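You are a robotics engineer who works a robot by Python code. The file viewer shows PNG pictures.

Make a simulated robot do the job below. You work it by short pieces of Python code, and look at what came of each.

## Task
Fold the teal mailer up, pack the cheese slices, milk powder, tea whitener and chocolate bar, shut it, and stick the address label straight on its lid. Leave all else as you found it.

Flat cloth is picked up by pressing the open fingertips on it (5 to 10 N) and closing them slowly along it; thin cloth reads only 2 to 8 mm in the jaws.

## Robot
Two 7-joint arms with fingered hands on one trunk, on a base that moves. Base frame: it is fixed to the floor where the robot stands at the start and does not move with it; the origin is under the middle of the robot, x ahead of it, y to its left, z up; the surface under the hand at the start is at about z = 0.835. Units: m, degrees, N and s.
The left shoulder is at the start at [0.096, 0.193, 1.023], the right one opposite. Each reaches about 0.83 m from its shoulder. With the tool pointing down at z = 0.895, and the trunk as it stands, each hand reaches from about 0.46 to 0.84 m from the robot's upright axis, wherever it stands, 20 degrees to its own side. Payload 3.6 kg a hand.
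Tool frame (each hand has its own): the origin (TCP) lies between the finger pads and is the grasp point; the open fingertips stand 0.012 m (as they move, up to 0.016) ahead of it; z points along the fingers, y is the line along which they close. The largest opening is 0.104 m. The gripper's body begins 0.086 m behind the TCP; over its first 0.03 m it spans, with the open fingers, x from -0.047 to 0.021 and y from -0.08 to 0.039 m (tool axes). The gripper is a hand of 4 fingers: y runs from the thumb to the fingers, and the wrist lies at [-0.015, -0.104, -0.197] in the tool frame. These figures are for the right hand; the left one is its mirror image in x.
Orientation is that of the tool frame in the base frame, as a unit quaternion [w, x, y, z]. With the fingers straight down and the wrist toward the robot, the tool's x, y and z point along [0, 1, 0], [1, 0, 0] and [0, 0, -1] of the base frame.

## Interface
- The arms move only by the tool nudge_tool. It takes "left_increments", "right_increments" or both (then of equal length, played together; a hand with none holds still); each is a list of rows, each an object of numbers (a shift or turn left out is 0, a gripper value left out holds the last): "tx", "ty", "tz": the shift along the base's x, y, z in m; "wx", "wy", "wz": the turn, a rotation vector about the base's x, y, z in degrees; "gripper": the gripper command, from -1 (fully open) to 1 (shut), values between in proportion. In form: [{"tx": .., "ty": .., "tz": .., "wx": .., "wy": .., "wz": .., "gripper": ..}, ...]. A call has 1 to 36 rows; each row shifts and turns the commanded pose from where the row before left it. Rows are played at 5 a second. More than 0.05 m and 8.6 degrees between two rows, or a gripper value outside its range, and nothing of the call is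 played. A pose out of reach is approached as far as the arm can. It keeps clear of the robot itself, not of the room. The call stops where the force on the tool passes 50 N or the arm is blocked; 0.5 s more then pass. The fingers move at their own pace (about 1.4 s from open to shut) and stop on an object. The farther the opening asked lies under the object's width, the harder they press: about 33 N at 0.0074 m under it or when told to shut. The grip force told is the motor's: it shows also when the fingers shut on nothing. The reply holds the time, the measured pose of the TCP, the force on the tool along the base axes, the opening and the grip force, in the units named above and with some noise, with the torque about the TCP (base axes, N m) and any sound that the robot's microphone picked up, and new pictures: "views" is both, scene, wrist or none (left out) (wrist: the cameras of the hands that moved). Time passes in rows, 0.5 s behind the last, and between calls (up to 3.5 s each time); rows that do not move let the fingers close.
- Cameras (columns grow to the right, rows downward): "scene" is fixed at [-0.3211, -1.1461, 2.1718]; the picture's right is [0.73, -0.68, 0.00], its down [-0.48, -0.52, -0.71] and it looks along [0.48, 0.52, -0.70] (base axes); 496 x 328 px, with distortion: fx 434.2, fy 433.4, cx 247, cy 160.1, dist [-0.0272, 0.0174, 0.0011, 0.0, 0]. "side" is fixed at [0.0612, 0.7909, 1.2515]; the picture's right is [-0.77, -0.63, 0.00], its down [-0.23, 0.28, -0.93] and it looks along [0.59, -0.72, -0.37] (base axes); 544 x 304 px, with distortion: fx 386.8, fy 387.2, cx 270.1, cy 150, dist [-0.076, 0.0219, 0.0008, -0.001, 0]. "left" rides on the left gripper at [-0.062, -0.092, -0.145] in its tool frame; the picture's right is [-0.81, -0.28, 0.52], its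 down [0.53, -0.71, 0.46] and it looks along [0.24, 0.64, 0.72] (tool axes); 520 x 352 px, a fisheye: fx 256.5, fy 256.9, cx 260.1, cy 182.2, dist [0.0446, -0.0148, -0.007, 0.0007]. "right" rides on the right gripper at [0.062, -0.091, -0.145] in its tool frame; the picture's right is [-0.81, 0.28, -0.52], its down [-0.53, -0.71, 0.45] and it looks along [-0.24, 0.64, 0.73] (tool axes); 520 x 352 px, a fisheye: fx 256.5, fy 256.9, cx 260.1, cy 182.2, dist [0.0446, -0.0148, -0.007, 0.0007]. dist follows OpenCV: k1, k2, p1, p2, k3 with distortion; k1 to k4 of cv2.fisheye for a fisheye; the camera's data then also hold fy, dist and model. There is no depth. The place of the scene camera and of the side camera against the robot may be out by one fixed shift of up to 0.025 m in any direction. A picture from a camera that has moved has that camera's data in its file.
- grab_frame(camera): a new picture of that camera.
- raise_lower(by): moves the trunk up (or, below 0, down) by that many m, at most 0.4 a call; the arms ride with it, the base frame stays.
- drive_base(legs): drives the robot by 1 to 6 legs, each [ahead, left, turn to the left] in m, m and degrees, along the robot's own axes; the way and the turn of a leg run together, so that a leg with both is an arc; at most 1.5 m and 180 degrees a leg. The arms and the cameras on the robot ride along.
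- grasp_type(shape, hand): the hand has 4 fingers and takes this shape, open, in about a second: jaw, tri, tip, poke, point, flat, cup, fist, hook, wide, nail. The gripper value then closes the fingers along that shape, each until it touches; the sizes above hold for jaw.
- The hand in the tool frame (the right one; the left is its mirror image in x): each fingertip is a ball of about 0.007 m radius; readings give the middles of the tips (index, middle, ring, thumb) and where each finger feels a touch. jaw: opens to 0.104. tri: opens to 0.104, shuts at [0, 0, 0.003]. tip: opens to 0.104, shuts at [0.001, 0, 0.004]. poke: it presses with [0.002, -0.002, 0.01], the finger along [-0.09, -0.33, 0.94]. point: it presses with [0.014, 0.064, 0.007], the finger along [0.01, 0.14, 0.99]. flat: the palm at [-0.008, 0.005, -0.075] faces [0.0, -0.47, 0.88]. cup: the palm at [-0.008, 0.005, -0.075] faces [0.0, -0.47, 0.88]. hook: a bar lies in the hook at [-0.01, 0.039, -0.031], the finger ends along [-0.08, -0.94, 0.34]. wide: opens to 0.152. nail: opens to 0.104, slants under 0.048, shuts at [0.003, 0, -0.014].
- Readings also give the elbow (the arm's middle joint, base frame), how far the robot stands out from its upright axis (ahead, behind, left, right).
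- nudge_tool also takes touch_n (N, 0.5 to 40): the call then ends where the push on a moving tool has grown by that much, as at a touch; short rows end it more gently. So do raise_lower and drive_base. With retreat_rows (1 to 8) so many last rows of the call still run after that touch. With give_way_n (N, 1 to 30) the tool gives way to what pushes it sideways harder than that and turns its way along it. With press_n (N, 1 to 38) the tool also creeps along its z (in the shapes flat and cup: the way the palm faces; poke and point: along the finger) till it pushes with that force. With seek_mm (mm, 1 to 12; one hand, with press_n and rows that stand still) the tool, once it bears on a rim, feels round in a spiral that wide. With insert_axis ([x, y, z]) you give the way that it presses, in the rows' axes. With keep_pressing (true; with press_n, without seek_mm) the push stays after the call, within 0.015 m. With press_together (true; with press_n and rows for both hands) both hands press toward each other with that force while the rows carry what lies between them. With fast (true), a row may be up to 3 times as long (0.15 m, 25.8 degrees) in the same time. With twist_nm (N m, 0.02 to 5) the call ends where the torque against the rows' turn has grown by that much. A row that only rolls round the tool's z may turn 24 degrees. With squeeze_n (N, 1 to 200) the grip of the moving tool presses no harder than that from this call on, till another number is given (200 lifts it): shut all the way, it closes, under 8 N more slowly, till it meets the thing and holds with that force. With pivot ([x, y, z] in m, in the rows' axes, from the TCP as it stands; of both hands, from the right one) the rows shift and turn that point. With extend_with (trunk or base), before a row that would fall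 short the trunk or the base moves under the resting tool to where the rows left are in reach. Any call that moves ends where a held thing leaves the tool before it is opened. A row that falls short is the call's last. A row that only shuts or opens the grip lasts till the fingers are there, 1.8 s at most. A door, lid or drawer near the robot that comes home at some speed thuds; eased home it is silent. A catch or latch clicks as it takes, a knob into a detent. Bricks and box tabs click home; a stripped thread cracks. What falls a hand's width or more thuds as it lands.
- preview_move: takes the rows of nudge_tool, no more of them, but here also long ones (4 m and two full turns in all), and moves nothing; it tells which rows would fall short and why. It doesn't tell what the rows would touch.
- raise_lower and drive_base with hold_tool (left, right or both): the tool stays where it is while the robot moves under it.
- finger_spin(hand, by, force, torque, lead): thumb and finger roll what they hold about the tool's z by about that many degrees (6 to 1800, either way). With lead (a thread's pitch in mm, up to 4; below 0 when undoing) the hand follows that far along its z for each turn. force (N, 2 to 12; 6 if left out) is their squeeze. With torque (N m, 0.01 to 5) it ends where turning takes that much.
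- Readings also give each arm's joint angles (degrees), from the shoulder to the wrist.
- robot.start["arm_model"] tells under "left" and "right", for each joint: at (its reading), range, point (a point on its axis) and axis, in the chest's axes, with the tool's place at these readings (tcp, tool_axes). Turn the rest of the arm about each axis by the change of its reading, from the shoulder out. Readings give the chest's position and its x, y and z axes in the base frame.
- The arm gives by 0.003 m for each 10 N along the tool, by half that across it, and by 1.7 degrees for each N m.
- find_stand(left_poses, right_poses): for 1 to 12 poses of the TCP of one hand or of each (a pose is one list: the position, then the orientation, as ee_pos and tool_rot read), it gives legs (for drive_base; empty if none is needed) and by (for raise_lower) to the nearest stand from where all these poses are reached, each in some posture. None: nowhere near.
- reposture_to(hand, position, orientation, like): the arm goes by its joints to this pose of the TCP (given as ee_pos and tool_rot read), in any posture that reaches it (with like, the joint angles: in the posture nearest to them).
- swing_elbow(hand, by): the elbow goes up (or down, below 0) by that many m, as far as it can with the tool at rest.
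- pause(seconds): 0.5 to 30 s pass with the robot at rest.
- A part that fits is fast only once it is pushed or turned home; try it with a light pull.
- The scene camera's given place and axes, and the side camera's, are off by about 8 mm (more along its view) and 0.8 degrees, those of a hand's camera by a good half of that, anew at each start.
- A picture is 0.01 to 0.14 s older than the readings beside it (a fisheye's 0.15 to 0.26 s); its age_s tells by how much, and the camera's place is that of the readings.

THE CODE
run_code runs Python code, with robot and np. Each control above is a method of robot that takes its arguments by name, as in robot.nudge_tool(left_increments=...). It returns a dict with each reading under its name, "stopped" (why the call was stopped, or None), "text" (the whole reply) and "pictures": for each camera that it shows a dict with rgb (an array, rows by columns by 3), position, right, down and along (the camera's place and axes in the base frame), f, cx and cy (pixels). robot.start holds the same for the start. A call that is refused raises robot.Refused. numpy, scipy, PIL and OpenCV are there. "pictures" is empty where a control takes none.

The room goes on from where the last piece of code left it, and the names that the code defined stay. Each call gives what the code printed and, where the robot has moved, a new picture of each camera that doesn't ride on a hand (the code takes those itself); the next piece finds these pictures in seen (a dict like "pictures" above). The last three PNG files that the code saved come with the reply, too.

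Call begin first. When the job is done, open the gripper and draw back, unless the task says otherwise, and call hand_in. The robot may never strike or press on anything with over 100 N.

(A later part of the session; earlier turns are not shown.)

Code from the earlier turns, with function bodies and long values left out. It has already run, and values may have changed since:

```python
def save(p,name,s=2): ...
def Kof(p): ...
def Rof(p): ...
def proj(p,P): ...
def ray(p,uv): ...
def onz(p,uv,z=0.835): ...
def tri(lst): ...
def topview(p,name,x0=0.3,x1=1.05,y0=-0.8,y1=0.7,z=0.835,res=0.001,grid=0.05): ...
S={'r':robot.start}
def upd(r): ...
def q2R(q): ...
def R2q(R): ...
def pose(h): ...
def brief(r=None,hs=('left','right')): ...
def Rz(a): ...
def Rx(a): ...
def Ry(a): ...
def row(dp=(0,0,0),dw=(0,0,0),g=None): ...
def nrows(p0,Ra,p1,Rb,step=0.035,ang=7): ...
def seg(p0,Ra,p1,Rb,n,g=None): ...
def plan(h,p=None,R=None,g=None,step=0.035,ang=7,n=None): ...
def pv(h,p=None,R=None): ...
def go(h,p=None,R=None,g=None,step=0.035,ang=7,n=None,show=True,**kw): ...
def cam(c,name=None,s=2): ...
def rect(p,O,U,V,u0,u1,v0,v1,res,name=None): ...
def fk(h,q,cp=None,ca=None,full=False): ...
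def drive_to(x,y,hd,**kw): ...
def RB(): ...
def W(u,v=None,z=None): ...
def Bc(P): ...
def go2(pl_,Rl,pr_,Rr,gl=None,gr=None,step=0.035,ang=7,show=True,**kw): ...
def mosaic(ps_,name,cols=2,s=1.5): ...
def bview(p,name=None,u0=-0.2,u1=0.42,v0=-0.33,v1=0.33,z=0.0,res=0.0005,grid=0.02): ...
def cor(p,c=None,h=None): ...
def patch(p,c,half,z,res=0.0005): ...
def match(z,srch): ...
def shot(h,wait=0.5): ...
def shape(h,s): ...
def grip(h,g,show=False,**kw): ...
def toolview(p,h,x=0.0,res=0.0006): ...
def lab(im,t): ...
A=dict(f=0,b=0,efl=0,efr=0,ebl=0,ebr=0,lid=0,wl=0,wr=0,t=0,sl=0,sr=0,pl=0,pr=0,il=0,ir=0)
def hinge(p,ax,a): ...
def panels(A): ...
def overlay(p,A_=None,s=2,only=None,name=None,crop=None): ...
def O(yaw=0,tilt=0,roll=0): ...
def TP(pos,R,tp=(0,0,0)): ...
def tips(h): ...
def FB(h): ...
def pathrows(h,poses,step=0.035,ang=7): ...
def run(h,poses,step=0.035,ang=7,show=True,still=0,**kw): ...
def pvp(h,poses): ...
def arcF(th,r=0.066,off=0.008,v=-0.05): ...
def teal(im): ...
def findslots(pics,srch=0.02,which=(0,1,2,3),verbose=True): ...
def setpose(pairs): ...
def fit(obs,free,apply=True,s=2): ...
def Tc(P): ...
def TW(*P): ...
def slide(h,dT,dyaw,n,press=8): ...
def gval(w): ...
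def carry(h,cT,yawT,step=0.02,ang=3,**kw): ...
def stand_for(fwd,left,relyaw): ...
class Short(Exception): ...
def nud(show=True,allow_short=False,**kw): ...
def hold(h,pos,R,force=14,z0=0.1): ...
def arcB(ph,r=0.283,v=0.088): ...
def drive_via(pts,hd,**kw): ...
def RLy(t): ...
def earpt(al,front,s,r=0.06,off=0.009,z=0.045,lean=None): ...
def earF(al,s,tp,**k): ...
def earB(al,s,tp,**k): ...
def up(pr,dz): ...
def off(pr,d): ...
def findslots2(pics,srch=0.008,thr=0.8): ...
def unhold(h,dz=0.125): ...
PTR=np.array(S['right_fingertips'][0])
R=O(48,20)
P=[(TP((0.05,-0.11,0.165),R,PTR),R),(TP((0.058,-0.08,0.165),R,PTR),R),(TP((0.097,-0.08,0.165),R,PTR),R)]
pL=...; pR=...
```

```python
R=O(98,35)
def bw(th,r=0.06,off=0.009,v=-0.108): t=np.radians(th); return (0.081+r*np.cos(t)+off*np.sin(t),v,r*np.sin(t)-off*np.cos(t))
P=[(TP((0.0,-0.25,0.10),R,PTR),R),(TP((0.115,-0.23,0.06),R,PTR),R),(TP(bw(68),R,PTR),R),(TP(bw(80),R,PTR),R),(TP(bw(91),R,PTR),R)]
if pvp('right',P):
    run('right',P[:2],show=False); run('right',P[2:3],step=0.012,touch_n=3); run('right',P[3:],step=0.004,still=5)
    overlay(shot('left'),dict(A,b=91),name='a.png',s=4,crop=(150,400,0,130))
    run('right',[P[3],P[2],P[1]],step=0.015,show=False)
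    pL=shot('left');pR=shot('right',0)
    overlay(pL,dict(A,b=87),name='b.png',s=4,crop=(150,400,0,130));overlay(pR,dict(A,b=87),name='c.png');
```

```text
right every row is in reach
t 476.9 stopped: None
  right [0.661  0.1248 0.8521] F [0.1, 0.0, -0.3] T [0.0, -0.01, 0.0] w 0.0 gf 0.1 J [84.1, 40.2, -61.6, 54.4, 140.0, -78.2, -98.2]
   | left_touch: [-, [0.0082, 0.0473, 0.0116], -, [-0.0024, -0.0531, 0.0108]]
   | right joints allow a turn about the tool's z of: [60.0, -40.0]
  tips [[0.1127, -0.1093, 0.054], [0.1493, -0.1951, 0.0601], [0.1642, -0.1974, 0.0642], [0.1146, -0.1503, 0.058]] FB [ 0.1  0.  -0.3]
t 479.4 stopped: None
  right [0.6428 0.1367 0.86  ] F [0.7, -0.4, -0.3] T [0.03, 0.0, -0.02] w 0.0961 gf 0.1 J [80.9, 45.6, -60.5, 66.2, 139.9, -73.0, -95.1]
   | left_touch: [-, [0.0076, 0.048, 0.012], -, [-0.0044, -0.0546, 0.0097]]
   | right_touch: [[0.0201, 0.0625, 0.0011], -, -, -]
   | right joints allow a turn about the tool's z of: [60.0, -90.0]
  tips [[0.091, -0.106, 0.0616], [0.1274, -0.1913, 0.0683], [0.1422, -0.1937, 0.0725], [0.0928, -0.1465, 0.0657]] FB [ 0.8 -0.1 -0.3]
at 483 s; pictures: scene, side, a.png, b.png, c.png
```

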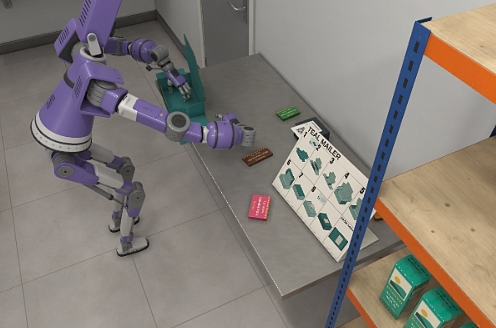

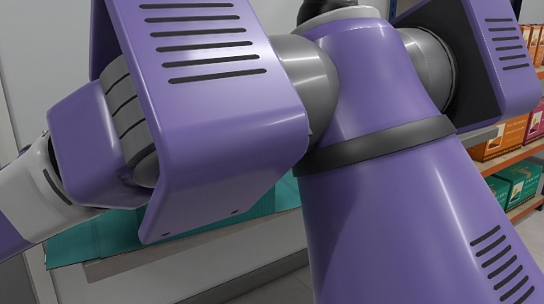

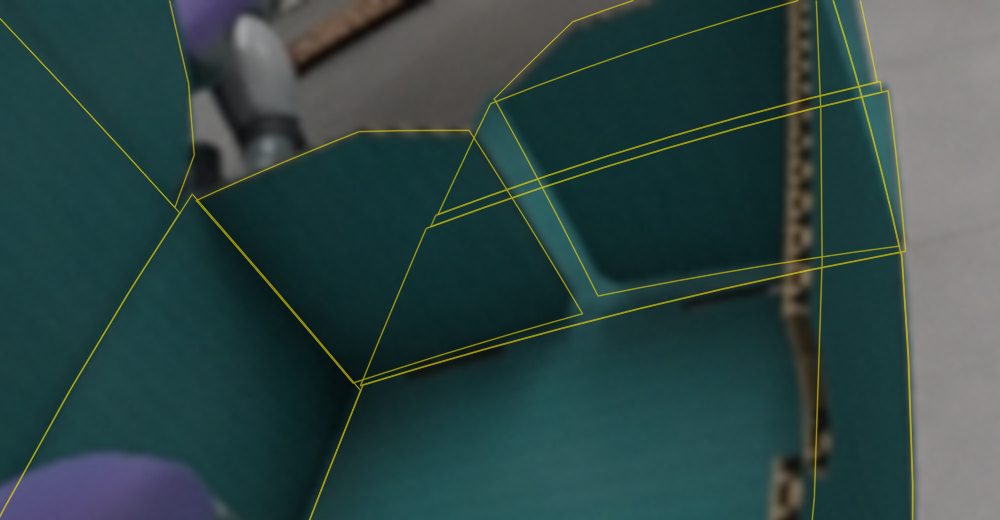

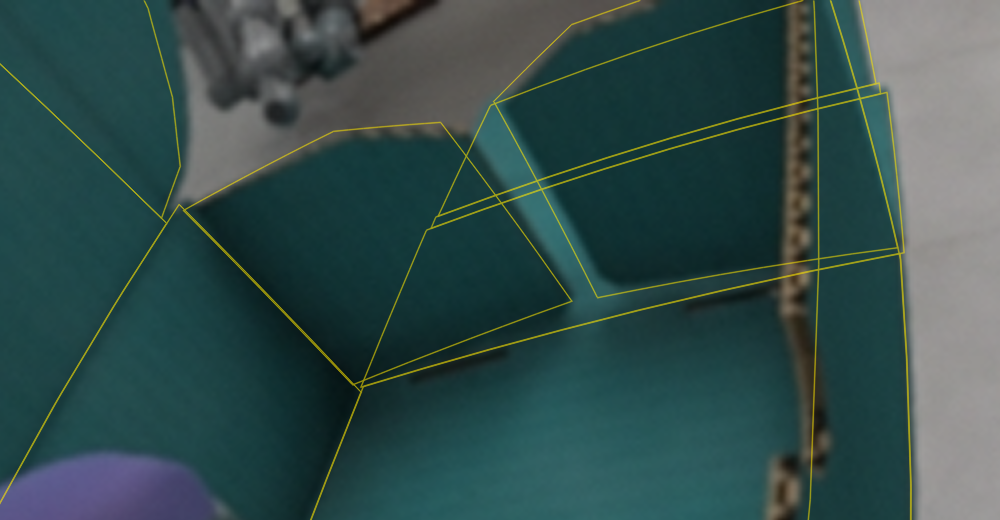

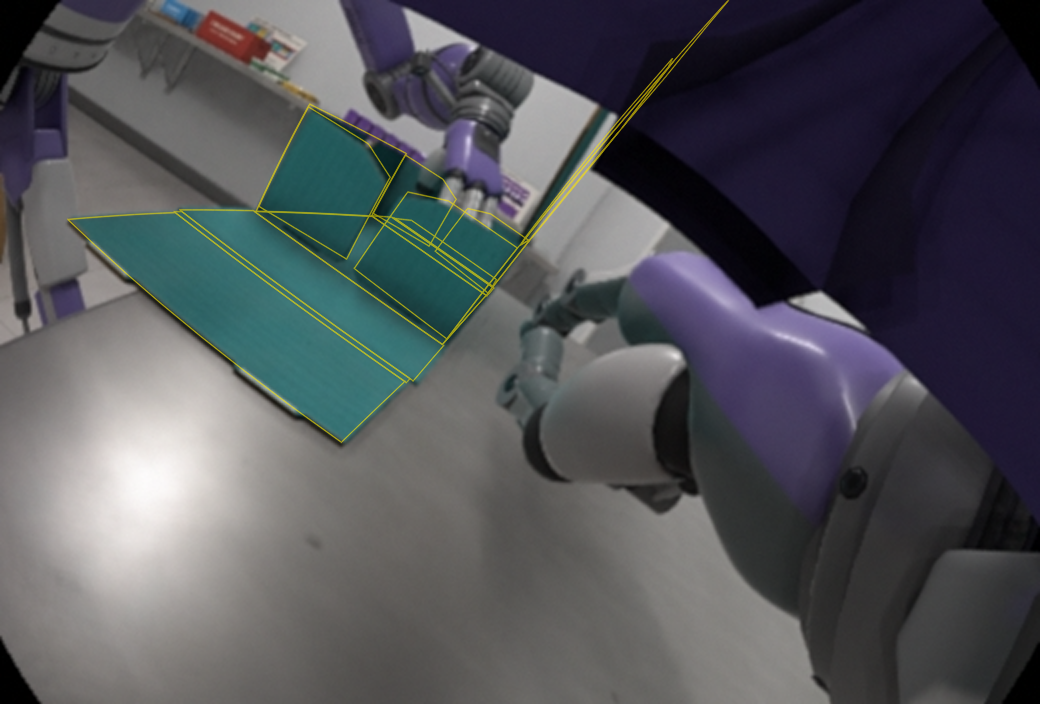

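```python
R=O(98,35); R1=O(80,15); R2=O(48,20)
run('right',[(TP((0.10,-0.26,0.10),R,PTR),R),(TP((0.02,-0.24,0.16),R1,PTR),R1),(TP((0.05,-0.11,0.165),R2,PTR),R2),(TP((0.058,-0.08,0.165),R2,PTR),R2)],show=False)
run('right',[(TP((0.084,-0.08,0.165),R2,PTR),R2)],step=0.005,still=5)
R3=O(85,0); run('right',[(TP((0.055,-0.08,0.165),R2,PTR),R2),(TP((0.0,-0.25,0.18),R3,PTR),R3)],step=0.02,show=False)
shape('right','flat')
pL=shot('left');pR=shot('right',0); A.update(b=86,lid=1,ebr=88,f=87,efr=87)
overlay(pL,name='b.png');overlay(pR,name='c.png');
```

```text
t 488.5 stopped: None
  right [0.6011 0.1795 0.976 ] F [-0.2, 1.1, 0.3] T [-0.02, 0.02, 0.01] w 0.0961 gf 0.0 J [89.3, 69.9, -62.6, 133.2, 58.0, -42.8, 28.6]
   | left_touch: [-, [0.0089, 0.049, 0.0119], -, [-0.0025, -0.0543, 0.0115]]
   | right joints allow a turn about the tool's z of: [120.0, -210.0]
  tips [[0.085, -0.0792, 0.1637], [0.0463, -0.1587, 0.1927], [0.0549, -0.1706, 0.1978], [0.0567, -0.1049, 0.1778]] FB [-0.6  0.9  0.3]
at 493 s; pictures: scene, side, b.png, c.png
```

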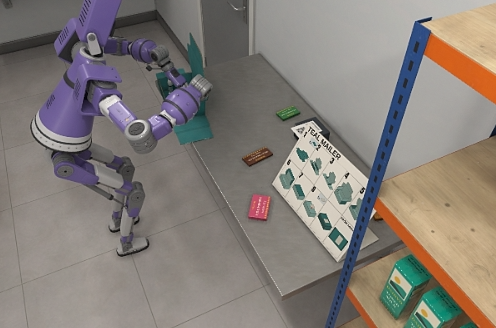

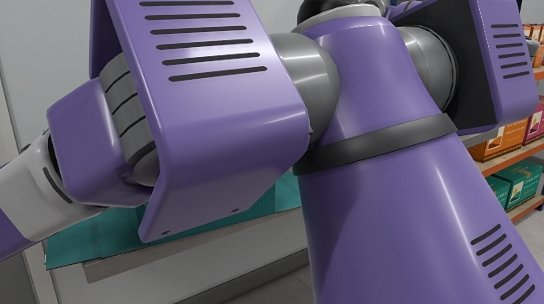

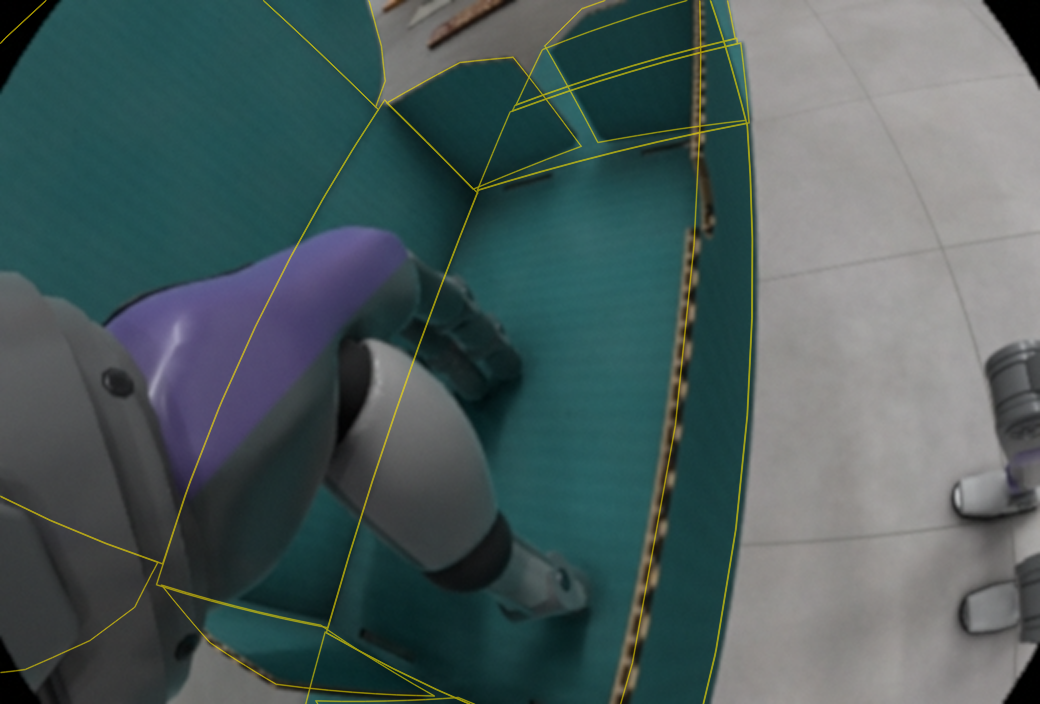

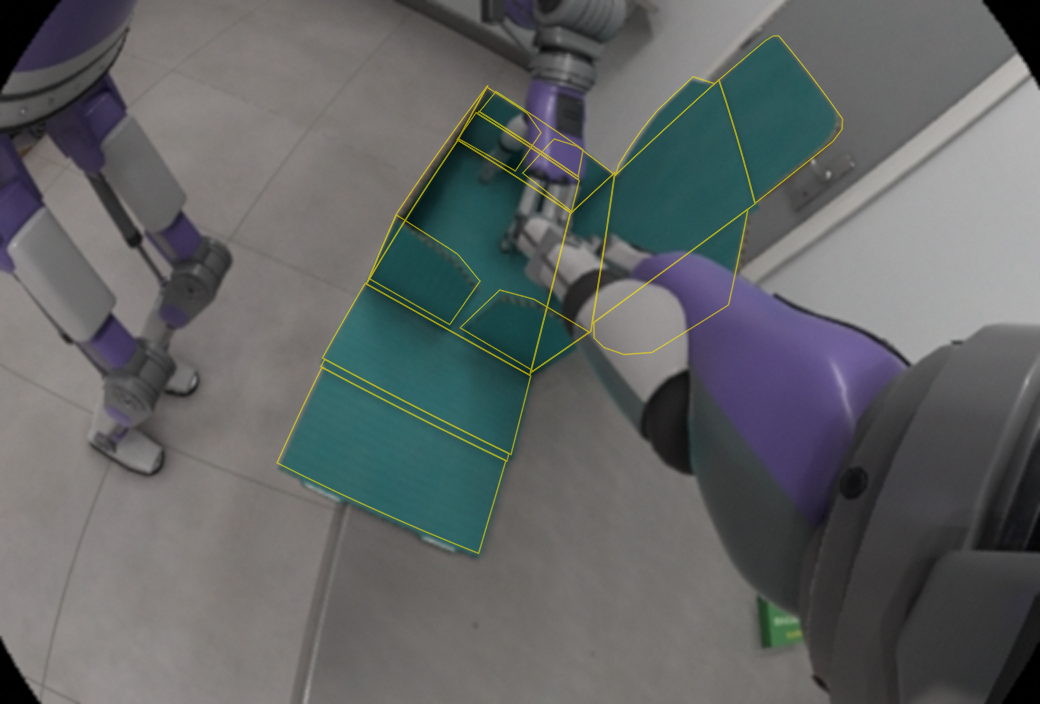

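```python
RING=np.array(S['right_fingertips'][2]); print(RING)
RS=O(90,0)
def arcS(ph,s,u,r=0.145): t=np.radians(ph); return np.array([u,s*(0.1285+r*np.cos(t)),0.001+r*np.sin(t)])
def uS(ph): return float(np.interp(ph,[10,40],[-0.047,0.015]))
P0=[(TP((-0.03,-0.33,0.12),RS,RING),RS),(TP((-0.047,-0.335,0.03),RS,RING),RS),(TP((-0.047,-0.335,-0.03),RS,RING),RS),(TP((-0.047,-0.274,-0.03),RS,RING),RS)]
P1=[(TP(arcS(t,-1,uS(t)),RS,RING),RS) for t in range(-5,101,5)]
if pvp('right',P0+P1):
    run('right',P0[:2],show=False); run('right',P0[2:],step=0.012,touch_n=3)
    run('right',P1[:11],step=0.015,touch_n=5)
    pL=shot('left');pR=shot('right',0); A2=dict(A,sr=40,pr=10,ir=10)
    overlay(pL,A2,name='b.png');overlay(pR,A2,name='c.png');
```

```text
[-0.0339  0.0979 -0.0239]
right every row is in reach
t 500.1 stopped: None
  right [0.3795 0.0146 0.7822] F [-0.8, -0.7, 0.5] T [0.0, 0.02, 0.0] w 0.0 gf 0.1 J [75.0, 92.3, -82.4, 109.7, 124.7, -46.5, -92.6]
   | left_touch: [-, [0.0076, 0.0479, 0.0108], -, [-0.0038, -0.0545, 0.01]]
   | right_touch: [-, -, [-0.0316, 0.0704, -0.0613], -]
   | right joints allow a turn about the tool's z of: [40.0, -150.0]
  tips [[-0.0915, -0.2758, -0.0274], [-0.0696, -0.2669, -0.0346], [-0.0469, -0.2758, -0.028], [-0.12, -0.3157, -0.0052]] FB [-0.5 -1.   0.5]
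t 507.3 stopped: None
  right [0.4532 0.0294 0.9127] F [0.1, -1.5, 1.1] T [0.02, -0.06, 0.0] w 0.0 gf 0.0 J [85.2, 88.2, -64.2, 112.6, 120.4, -66.2, -68.2]
   | left_touch: [-, [0.0082, 0.0476, 0.0117], -, [-0.0046, -0.0541, 0.0104]]
   | right_touch: [-, [-0.0111, 0.1144, -0.0294], -, -]
   | right joints allow a turn about the tool's z of: [80.0, -140.0]
  tips [[-0.0298, -0.2329, 0.1028], [-0.0077, -0.219, 0.1025], [0.0149, -0.2312, 0.1019], [-0.0581, -0.2724, 0.1255]] FB [ 0.7 -1.3  1.1]
at 508 s; pictures: scene, side, b.png, c.png
```

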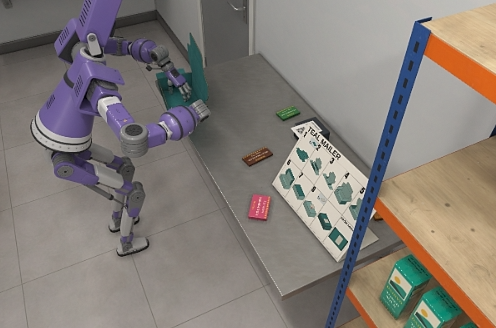

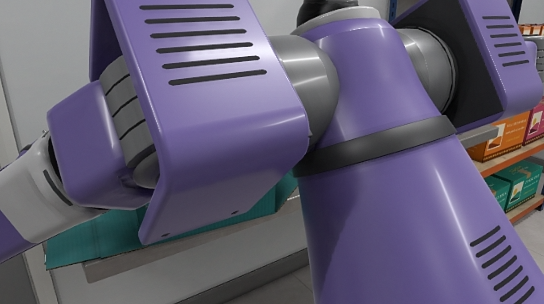

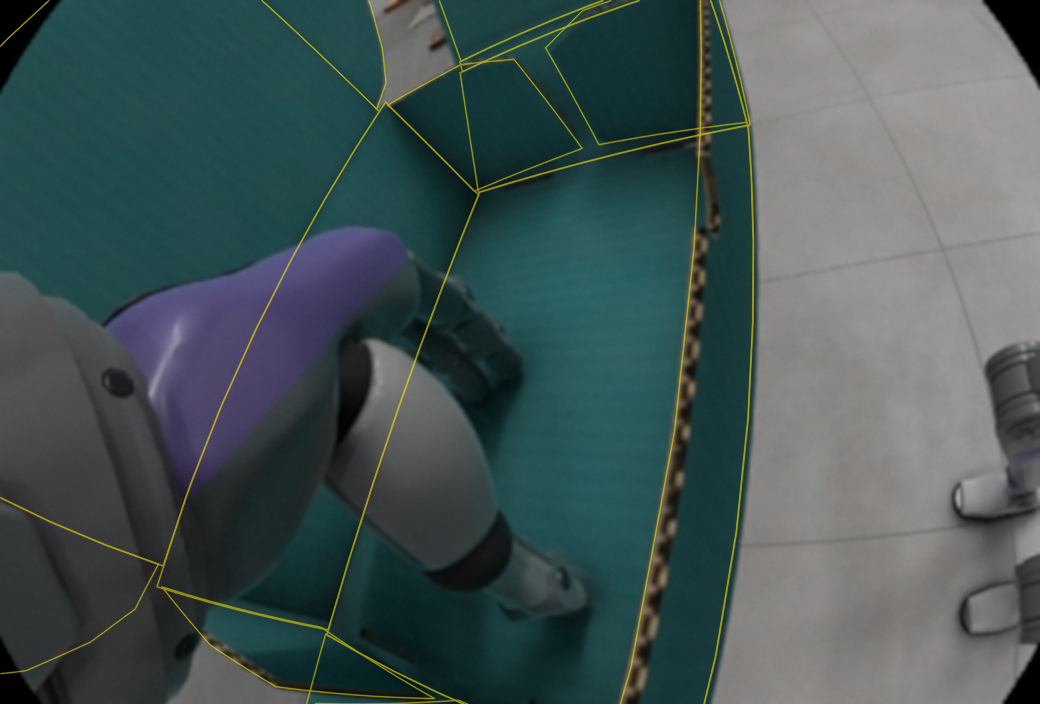

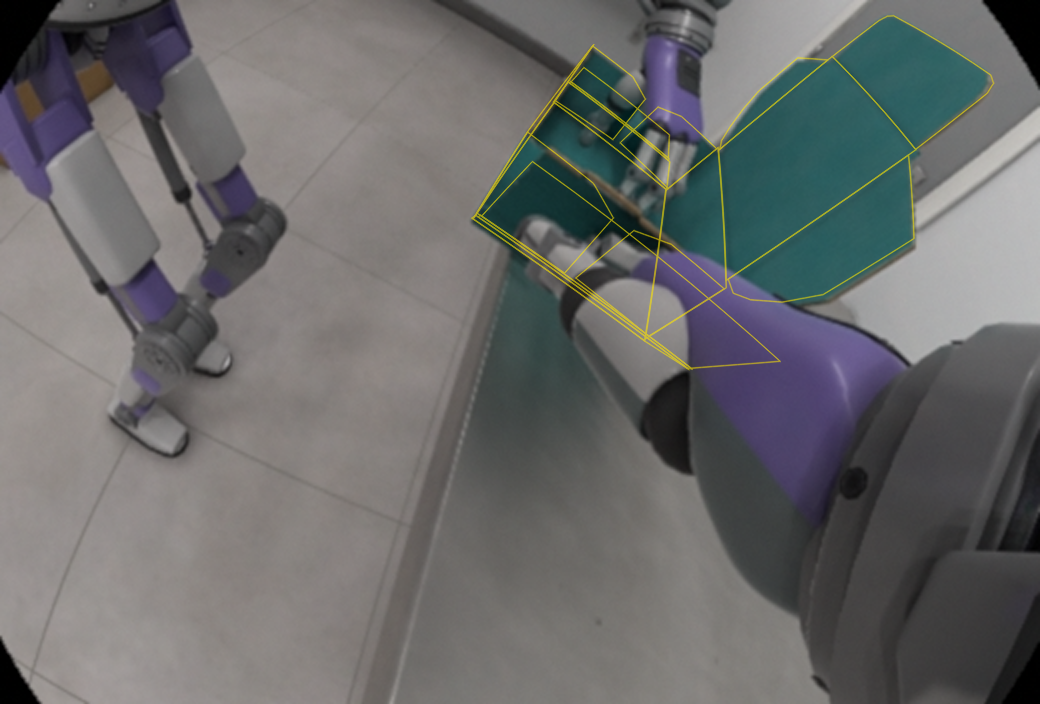

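```python
MID=np.array(S['right_fingertips'][1]); MID=np.array([-0.011,0.1066,-0.019])
def e2(a): return np.array([np.cos(np.radians(a)),np.sin(np.radians(a))])
def rollpt(th,be,s,u=0.0,r=0.056,off=0.009):
    q=np.array([0.1285,0.001])+0.081*e2(th)+0.007*e2(th+be/2)+r*e2(th+be)+off*e2(th+be-90)
    return np.array([u,s*q[0],q[1]])
print(rollpt(40,30,-1))
run('right',[(TP(rollpt(t,30,-1,-0.005),RS,MID),RS) for t in range(45,91,5)],step=0.012,touch_n=5,still=3)
pL=shot('left');pR=shot('right',0); A2=dict(A,sr=90,pr=15,ir=15)
overlay(pL,A2,name='b.png');overlay(pR,A2,name='c.png');
```

```text
[ 0.     -0.2222  0.1083]
t 514.2 stopped: None
  right [0.5013 0.1334 0.9579] F [0.3, -1.5, -0.2] T [0.04, -0.05, -0.01] w 0.0 gf 0.2 J [97.0, 74.3, -65.7, 122.2, 110.1, -66.4, -40.4]
   | left_touch: [-, [0.0081, 0.0475, 0.0106], -, [-0.0045, -0.0534, 0.0107]]
   | right_touch: [-, [-0.0103, 0.1162, -0.0208], -, -]
   | right joints allow a turn about the tool's z of: [50.0, -170.0]
  tips [[-0.0276, -0.1184, 0.148], [-0.0066, -0.1063, 0.1437], [0.0171, -0.1166, 0.1472], [-0.0559, -0.1578, 0.1707]] FB [ 0.9 -1.3 -0.2]
at 515 s; pictures: scene, side, b.png, c.png
```

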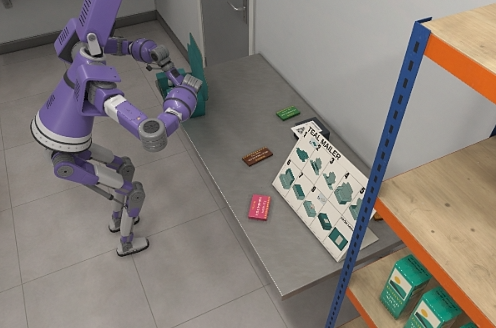

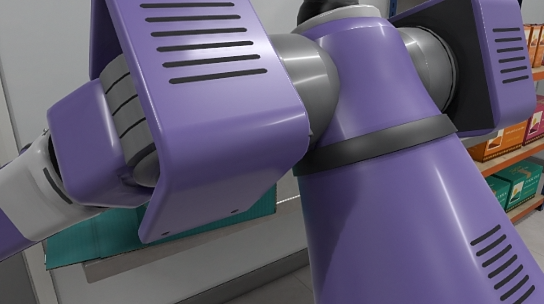

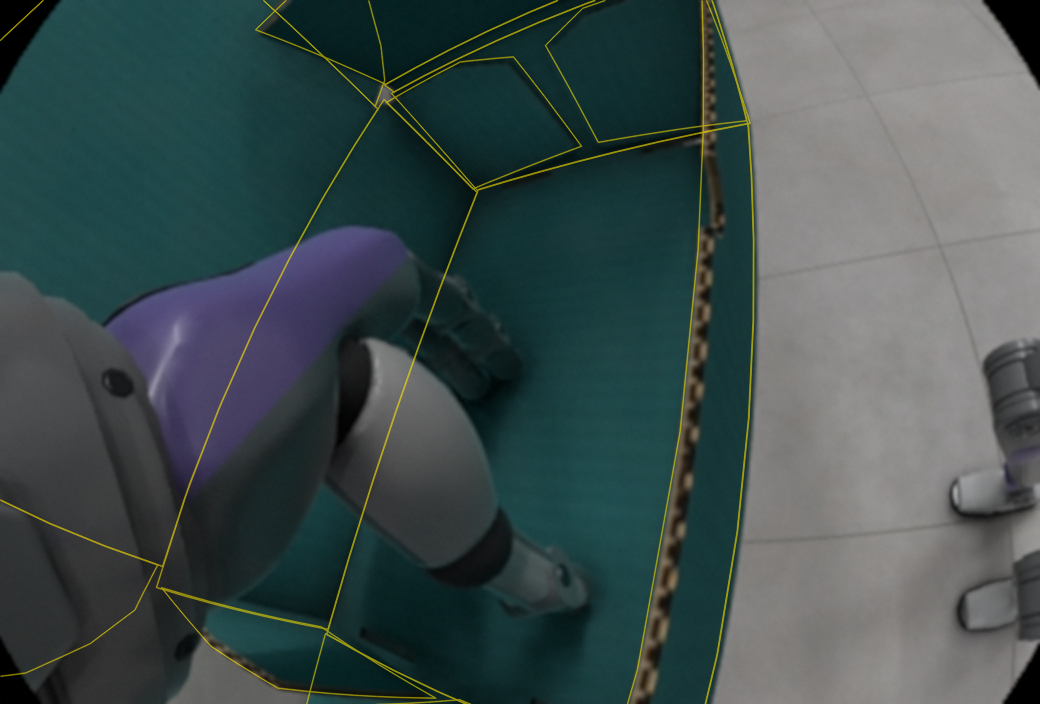

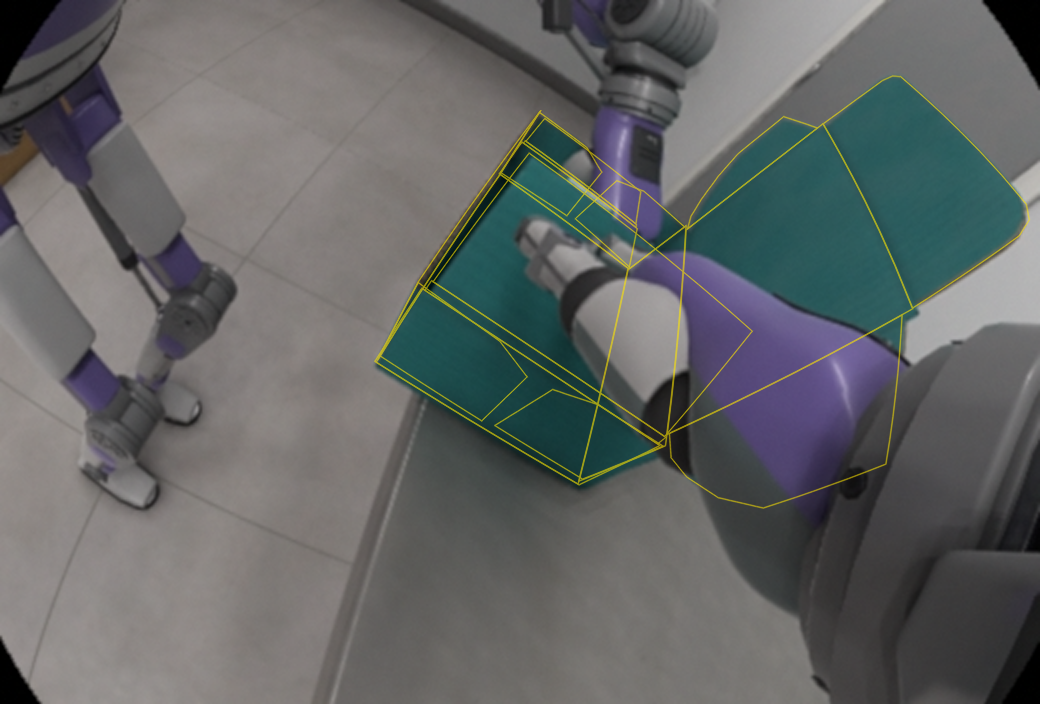

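```python
P=[(TP(rollpt(90,b,-1,-0.005),RS,MID),RS) for b in range(40,106,8)]
if pvp('right',P):
    run('right',P,step=0.01,touch_n=6,still=6)
    pL=shot('left');pR=shot('right',0); A2=dict(A,sr=90,pr=52,ir=52)
    overlay(pL,A2,name='b.png');overlay(pR,A2,name='c.png');
```

```text
right every row is in reach
t 519.5 stopped: None
  right [0.5176 0.1714 0.8975] F [0.4, -1.8, 1.4] T [0.13, -0.1, -0.01] w 0.0 gf 0.1 J [90.7, 67.3, -69.8, 122.0, 99.0, -59.0, -36.2]
   | left_touch: [-, [0.0084, 0.0481, 0.0124], -, [-0.0035, -0.053, 0.0111]]
   | right_touch: [-, [-0.0111, 0.1049, -0.0138], -, -]
   | right joints allow a turn about the tool's z of: [60.0, -170.0]
  tips [[-0.0279, -0.0772, 0.0882], [-0.0061, -0.0674, 0.0829], [0.0168, -0.0754, 0.0873], [-0.0562, -0.1167, 0.1106]] FB [ 1.1 -1.5  1.4]
at 520 s; pictures: scene, side, b.png, c.png
```

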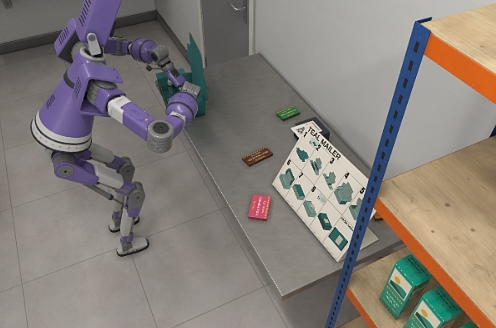

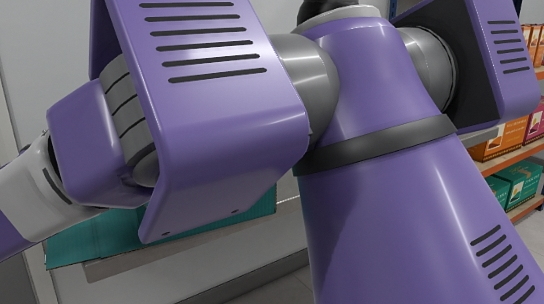

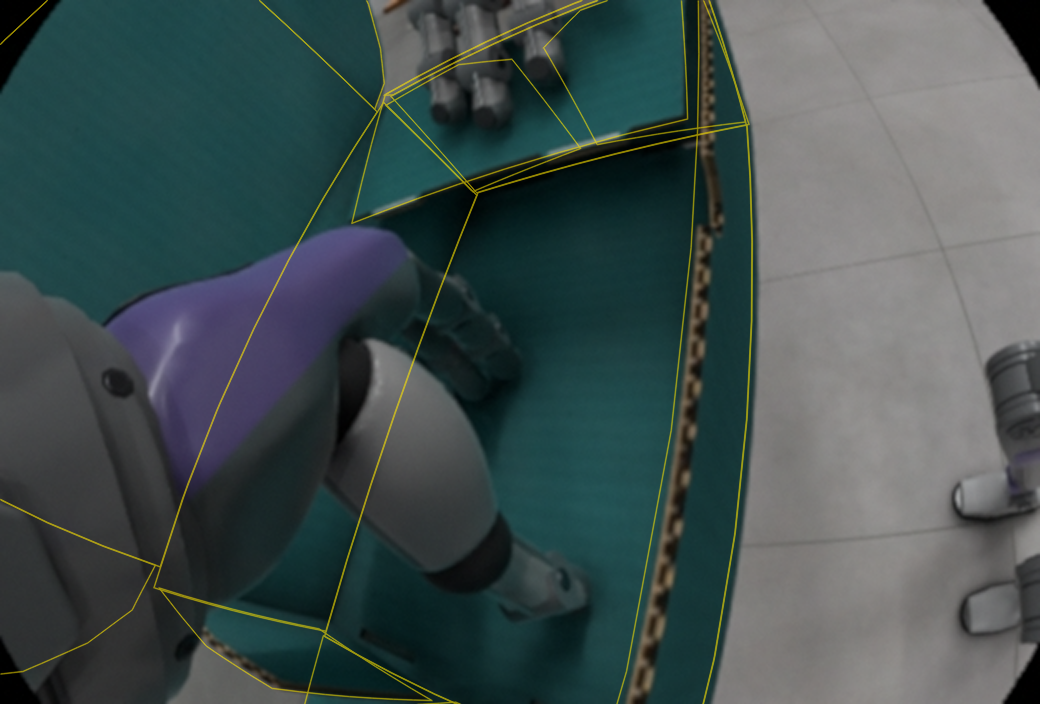

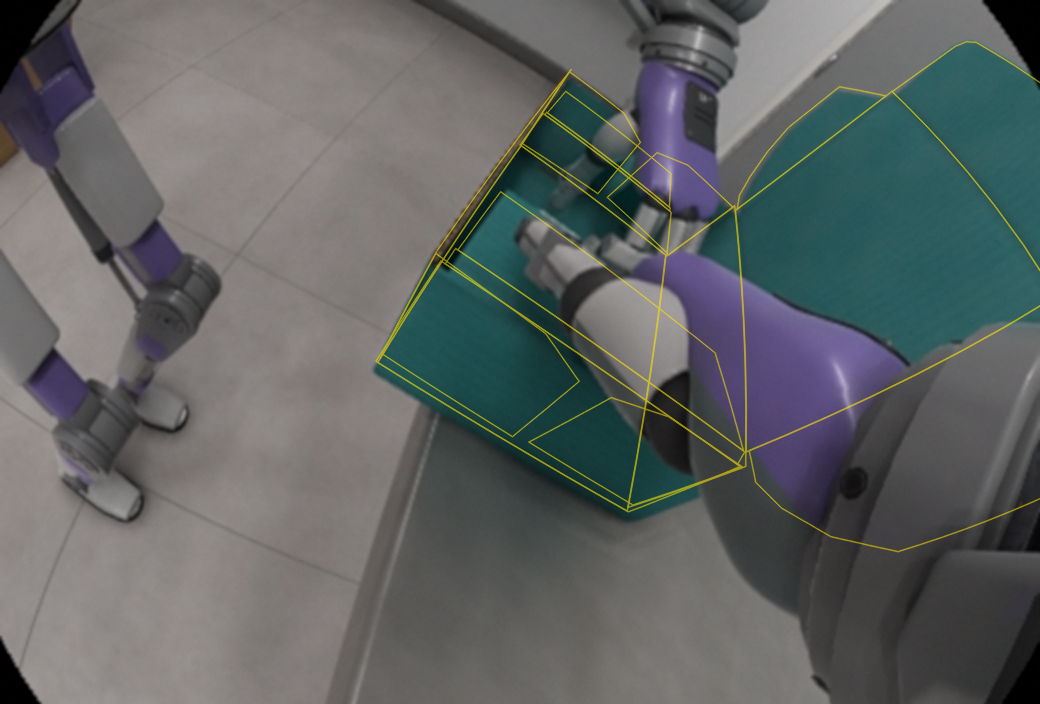

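```python
run('right',[(TP(rollpt(90,b,-1,-0.005),RS,MID),RS) for b in (90,70,50)]+[(TP(rollpt(t,45,-1,-0.005),RS,MID),RS) for t in (80,70,60)]+[(TP((-0.005,-0.21,0.16),RS,MID),RS)],step=0.015,show=False)
shape('right','jaw'); grip('right',gval(0.065))
pL=shot('left');pR=shot('right',0); A2=dict(A,sr=65,pr=28,ir=28)
overlay(pL,A2,name='b.png');overlay(pR,A2,name='c.png'); print(S['right_fingertips'],S['right_grip_width'])
```

```text
[[0.0061, 0.0399, 0.0039], [-0.0108, 0.0395, 0.0037], [-0.0265, 0.0418, -0.0001], [-0.0004, -0.0401, 0.0029]] 0.0647
at 526 s; pictures: scene, side, b.png, c.png
```

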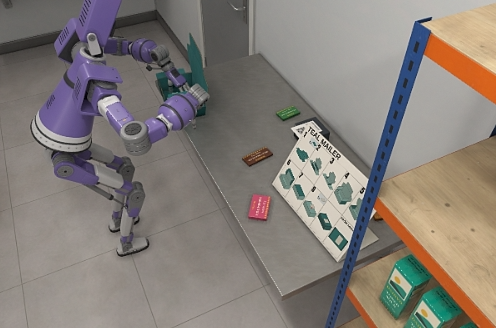

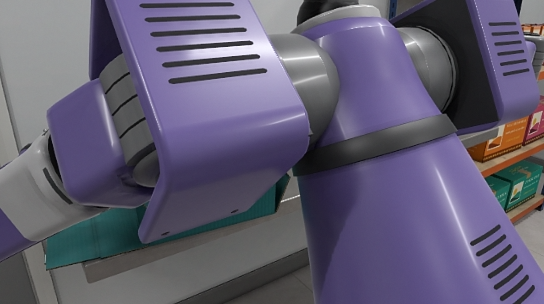

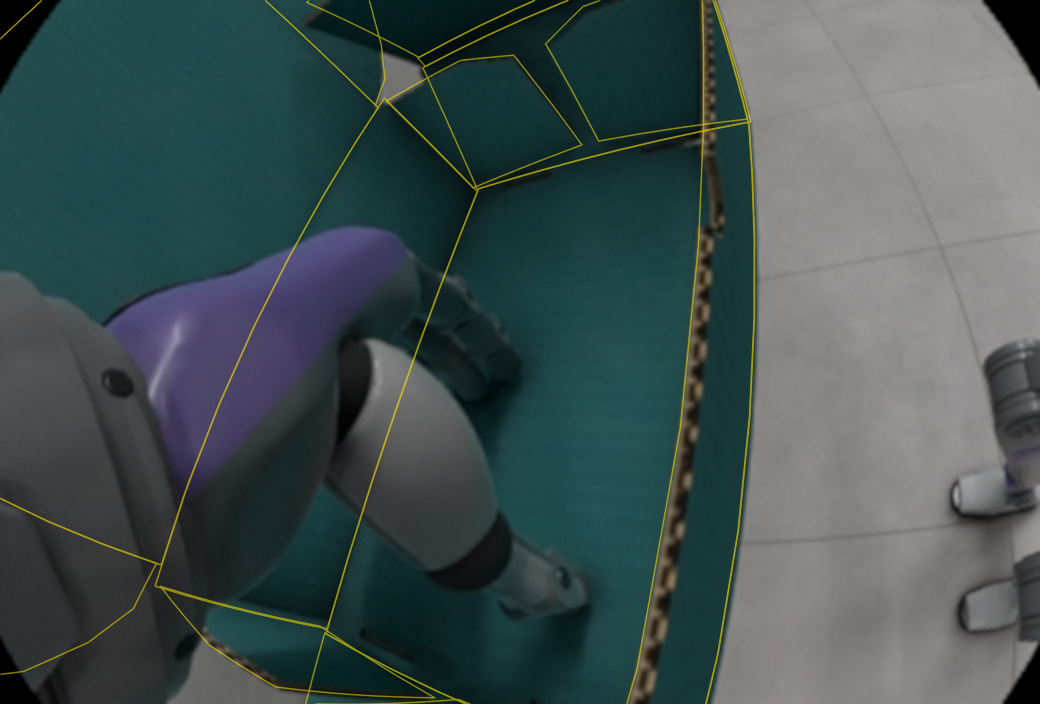

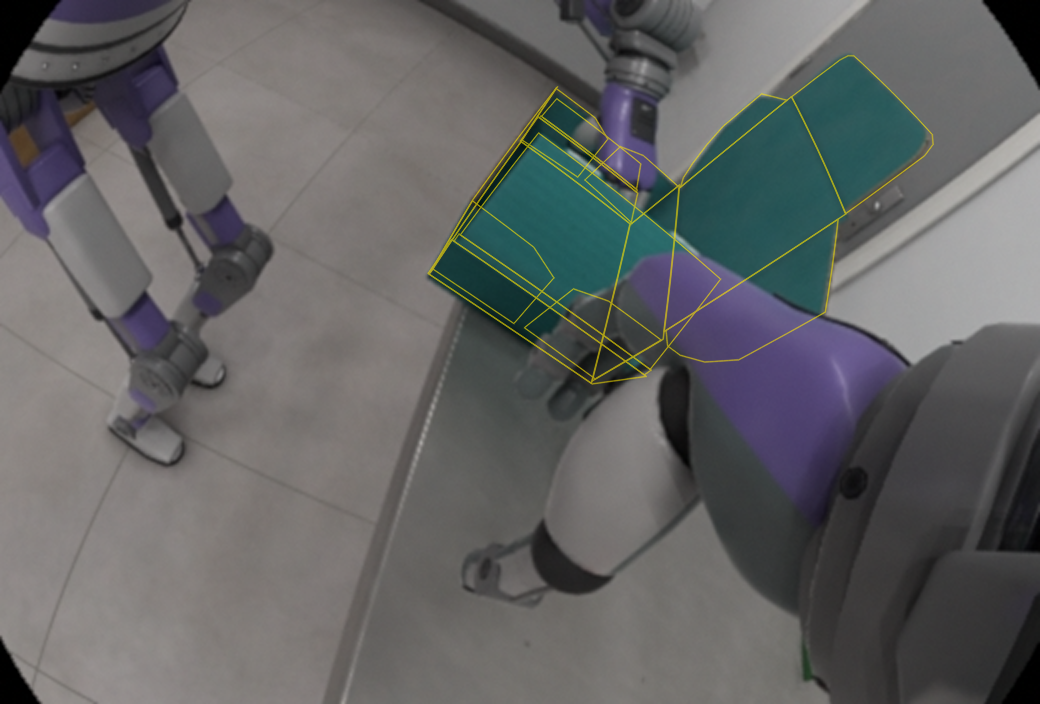

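```python
def jawpose(s,fing,thumb=None,tilt=None,w=None,u=-0.008):
    """fing, thumb: (|v|,z) of the tips' middles"""
    f=np.array(fing,float)
    if thumb is not None:
        d=f-np.array(thumb); tilt=np.degrees(np.arctan2(d[1],-d[0])); w=np.linalg.norm(d)-0.0145
    R=O(-90*s,tilt); return (TP((u,s*f[0],f[1]),R,(0,w/2+0.007,0.004)),R,gval(w))
def fp(th,be): q=rollpt(th,be,1); return (q[1],q[2])
def rollpath(s):
    a=[jawpose(s,(0.16,0.16),tilt=25,w=0.066)]+[jawpose(s,fp(t,b),tilt=25,w=0.066) for t,b in((58,58),(65,62),(75,62),(85,62),(90,68),(90,80),(90,90),(90,100))]
    b=[jawpose(s,fp(90,110),(0.1395,0.050)),jawpose(s,fp(90,120),(0.1395,0.047)),jawpose(s,fp(90,130),(0.1395,0.044)),jawpose(s,fp(90,140),(0.1395,0.041))]
    c=[jawpose(s,fp(90,150),(0.1395,0.037)),jawpose(s,fp(90,160),(0.1395,0.034)),jawpose(s,fp(90,168),(0.1395,0.031))]
    return a,b,c
a,b,c=rollpath(-1)
if pvp('right',a+b+c):
    run('right',a[:1],show=False); run('right',a[1:],step=0.01,touch_n=6)
    run('right',b,step=0.005,touch_n=7,still=4)
    pL=shot('left');pR=shot('right',0); A2=dict(A,sr=90,pr=70,ir=70)
    overlay(pL,A2,name='b.png');overlay(pR,A2,name='c.png');
```

```text
right every row is in reach
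t 533.9 stopped: None
  right [0.5517 0.229  0.9073] F [-1.1, 0.0, 0.3] T [0.04, -0.04, -0.02] w 0.0663 gf 0.0 J [87.1, 66.5, -74.8, 117.6, 124.4, -37.1, -62.6]
   | left_touch: [-, [0.0081, 0.0481, 0.0122], -, [-0.0035, -0.0528, 0.0114]]
   | right_touch: [-, [-0.0094, 0.0394, 0.0117], -, -]
   | right joints allow a turn about the tool's z of: [20.0, -160.0]
  tips [[-0.0146, -0.0687, 0.0861], [0.0022, -0.069, 0.0873], [0.0176, -0.0705, 0.0903], [-0.0089, -0.1432, 0.053]] FB [-1.  -0.4  0.3]
t 536.8 stopped: None
  right [0.5515 0.2271 0.8828] F [-0.2, -0.9, 3.5] T [-0.02, 0.01, -0.02] w 0.0444 gf 0.6 J [99.4, 59.5, -83.6, 118.9, 98.5, -47.5, -33.3]
   | left_touch: [-, [0.0083, 0.048, 0.0128], -, [-0.004, -0.053, 0.0108]]
   | right_touch: [-, [-0.0122, 0.0248, 0.0095], [-0.0267, 0.022, 0.0039], [0.0005, -0.0234, 0.0038]]
   | right joints allow a turn about the tool's z of: [160.0, -170.0]
  tips [[-0.0138, -0.0774, 0.0469], [0.0029, -0.0787, 0.0472], [0.0188, -0.0819, 0.0506], [-0.0077, -0.1381, 0.0418]] FB [ 0.2 -0.9  3.5]
at 537 s; pictures: scene, side, b.png, c.png
```

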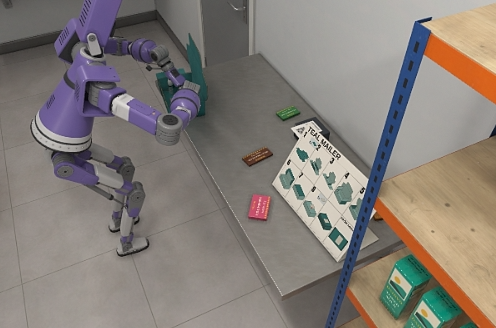

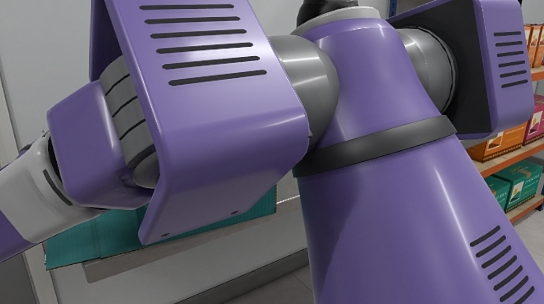

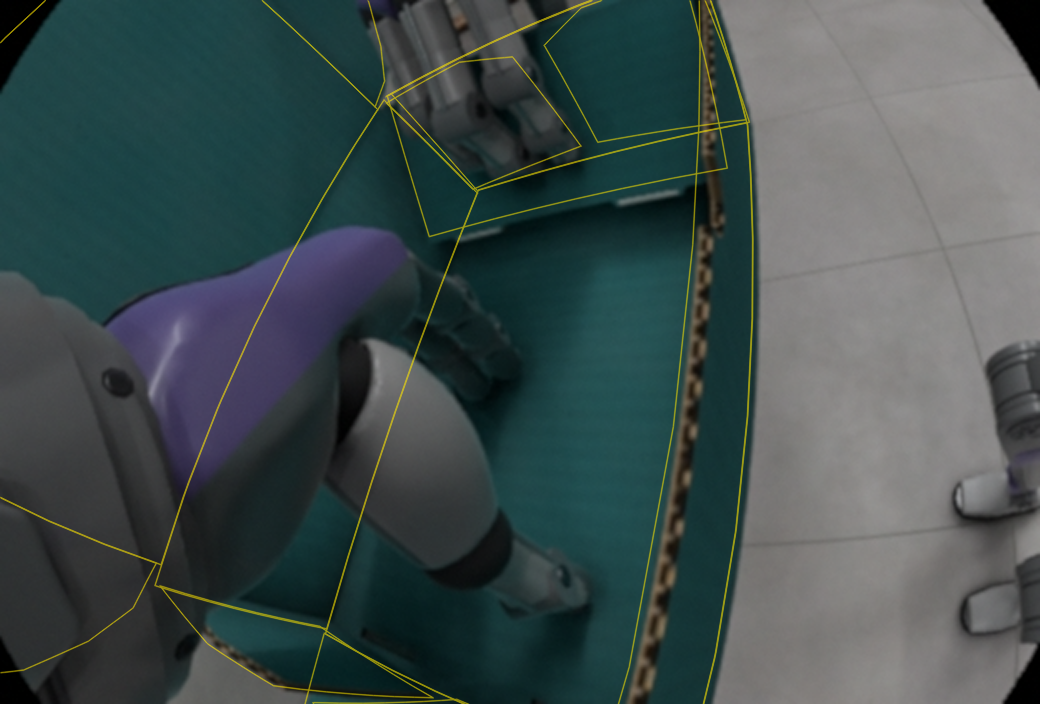

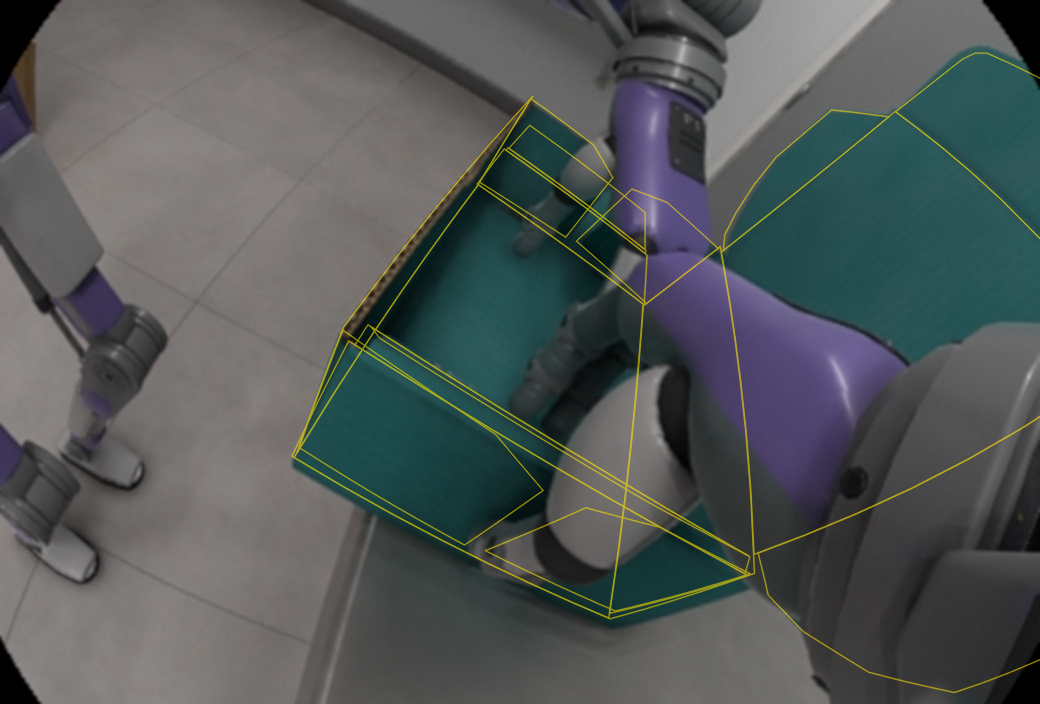

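```python
run('right',c,step=0.004,touch_n=8,still=3)
overlay(shot('left'),dict(A,sr=90,pr=84,ir=84),name='a.png')
R=O(90,0); run('right',[(W(-0.008,-0.124,0.034),R,gval(0.014))],step=0.003,still=3)
r=grip('right',1,show=True,squeeze_n=18); print(r['text'][-300:])
pL=shot('left');pR=shot('right',0); A2=dict(A,sr=90,pr=90,ir=90)
overlay(pL,A2,name='b.png');overlay(pR,A2,name='c.png');
```

```text
STOP stopped in row 5 (right hand): the force on the tool changed by as much as was asked; the commanded pose now lies on the row's line, as far along as the tool got
t 538.8 stopped: stopped in row 5 (right hand): the force on the tool changed by as much as was asked; the commanded pose now lies on the row's line, as far along as the tool got
  right [0.547  0.2157 0.8765] F [-3.9, -5.7, 1.1] T [-0.04, 0.01, -0.01] w 0.0249 gf 13.8 J [101.2, 58.3, -84.9, 119.1, 93.9, -51.8, -28.4]
   | left_touch: [-, [0.0085, 0.0487, 0.0112], -, [-0.0037, -0.0532, 0.0122]]
   | right_touch: [[0.0054, 0.0112, 0.0038], [-0.0113, 0.0103, 0.0037], -, [-0.0001, -0.0111, 0.0015]]
   | right joints allow a turn about the tool's z of: [160.0, -170.0]
   | stopped in row 5 (right hand): the force on the tool changed by as much as was asked; the commanded pose now lies on the row's line, as far along as the tool got
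  tips [[-0.0133, -0.105, 0.0388], [0.0037, -0.1037, 0.0378], [0.019, -0.1016, 0.0417], [-0.0082, -0.137, 0.04]] FB [-1.3 -6.8  1.1]
t 541.0 stopped: None
  right [0.5468 0.2134 0.8761] F [1.1, -0.3, 14.4] T [0.05, -0.04, 0.04] w 0.0247 gf 14.0 J [100.6, 59.0, -84.7, 119.4, 93.6, -51.3, -29.4]
   | left_touch: [-, [0.0081, 0.0477, 0.0115], -, [-0.0037, -0.0528, 0.011]]
   | right_touch: [[0.0064, 0.0135, 0.0048], [-0.0113, 0.012, 0.0037], [-0.0269, 0.0127, 0.0016], [0.0004, -0.0105, 0.0025]]
   | right joints allow a turn about the tool's z of: [160.0, -170.0]
  tips [[-0.0128, -0.1054, 0.0389], [0.0037, -0.1055, 0.0382], [0.0198, -0.1062, 0.0427], [-0.0069, -0.1379, 0.0393]] FB [ 1.1  0.2 14.4]
t 541.6 stopped: None
  right [0.5465 0.2133 0.8761] F [0.1, -1.3, 15.9] T [0.06, -0.02, -0.02] w 0.0234 gf 18.1 J [100.6, 59.0, -84.7, 119.4, 93.6, -51.3, -29.4]
   | left_touch: [-, [0.0074, 0.0479, 0.0117], -, [-0.0041, -0.0526, 0.0108]]
   | right_touch: [[0.0055, 0.0127, 0.0037], [-0.0113, 0.013, 0.0046], [-0.0273, 0.0117, 0.0018], [0.0003, -0.0099, 0.0016]]
   | right joints allow a turn about the tool's z of: [160.0, -170.0]
n about the tool's z of: [160.0, -170.0]
trunk travel left (down, up): [-0.39, 0.146]
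robot x, y, heading: [0.1803, 0.4346, -16.8]
stands out: [0.499, 0.262, 0.474, 0.511]
chest position: [0.2321, 0.4167, 1.1662]
chest axes: [[0.8372, -0.2546, -0.484], [0.291, 0.9567, 0.0], [0.463, -0.1409, 0.8751]]
at 542 s; pictures: scene, side, a.png, b.png, c.png
```

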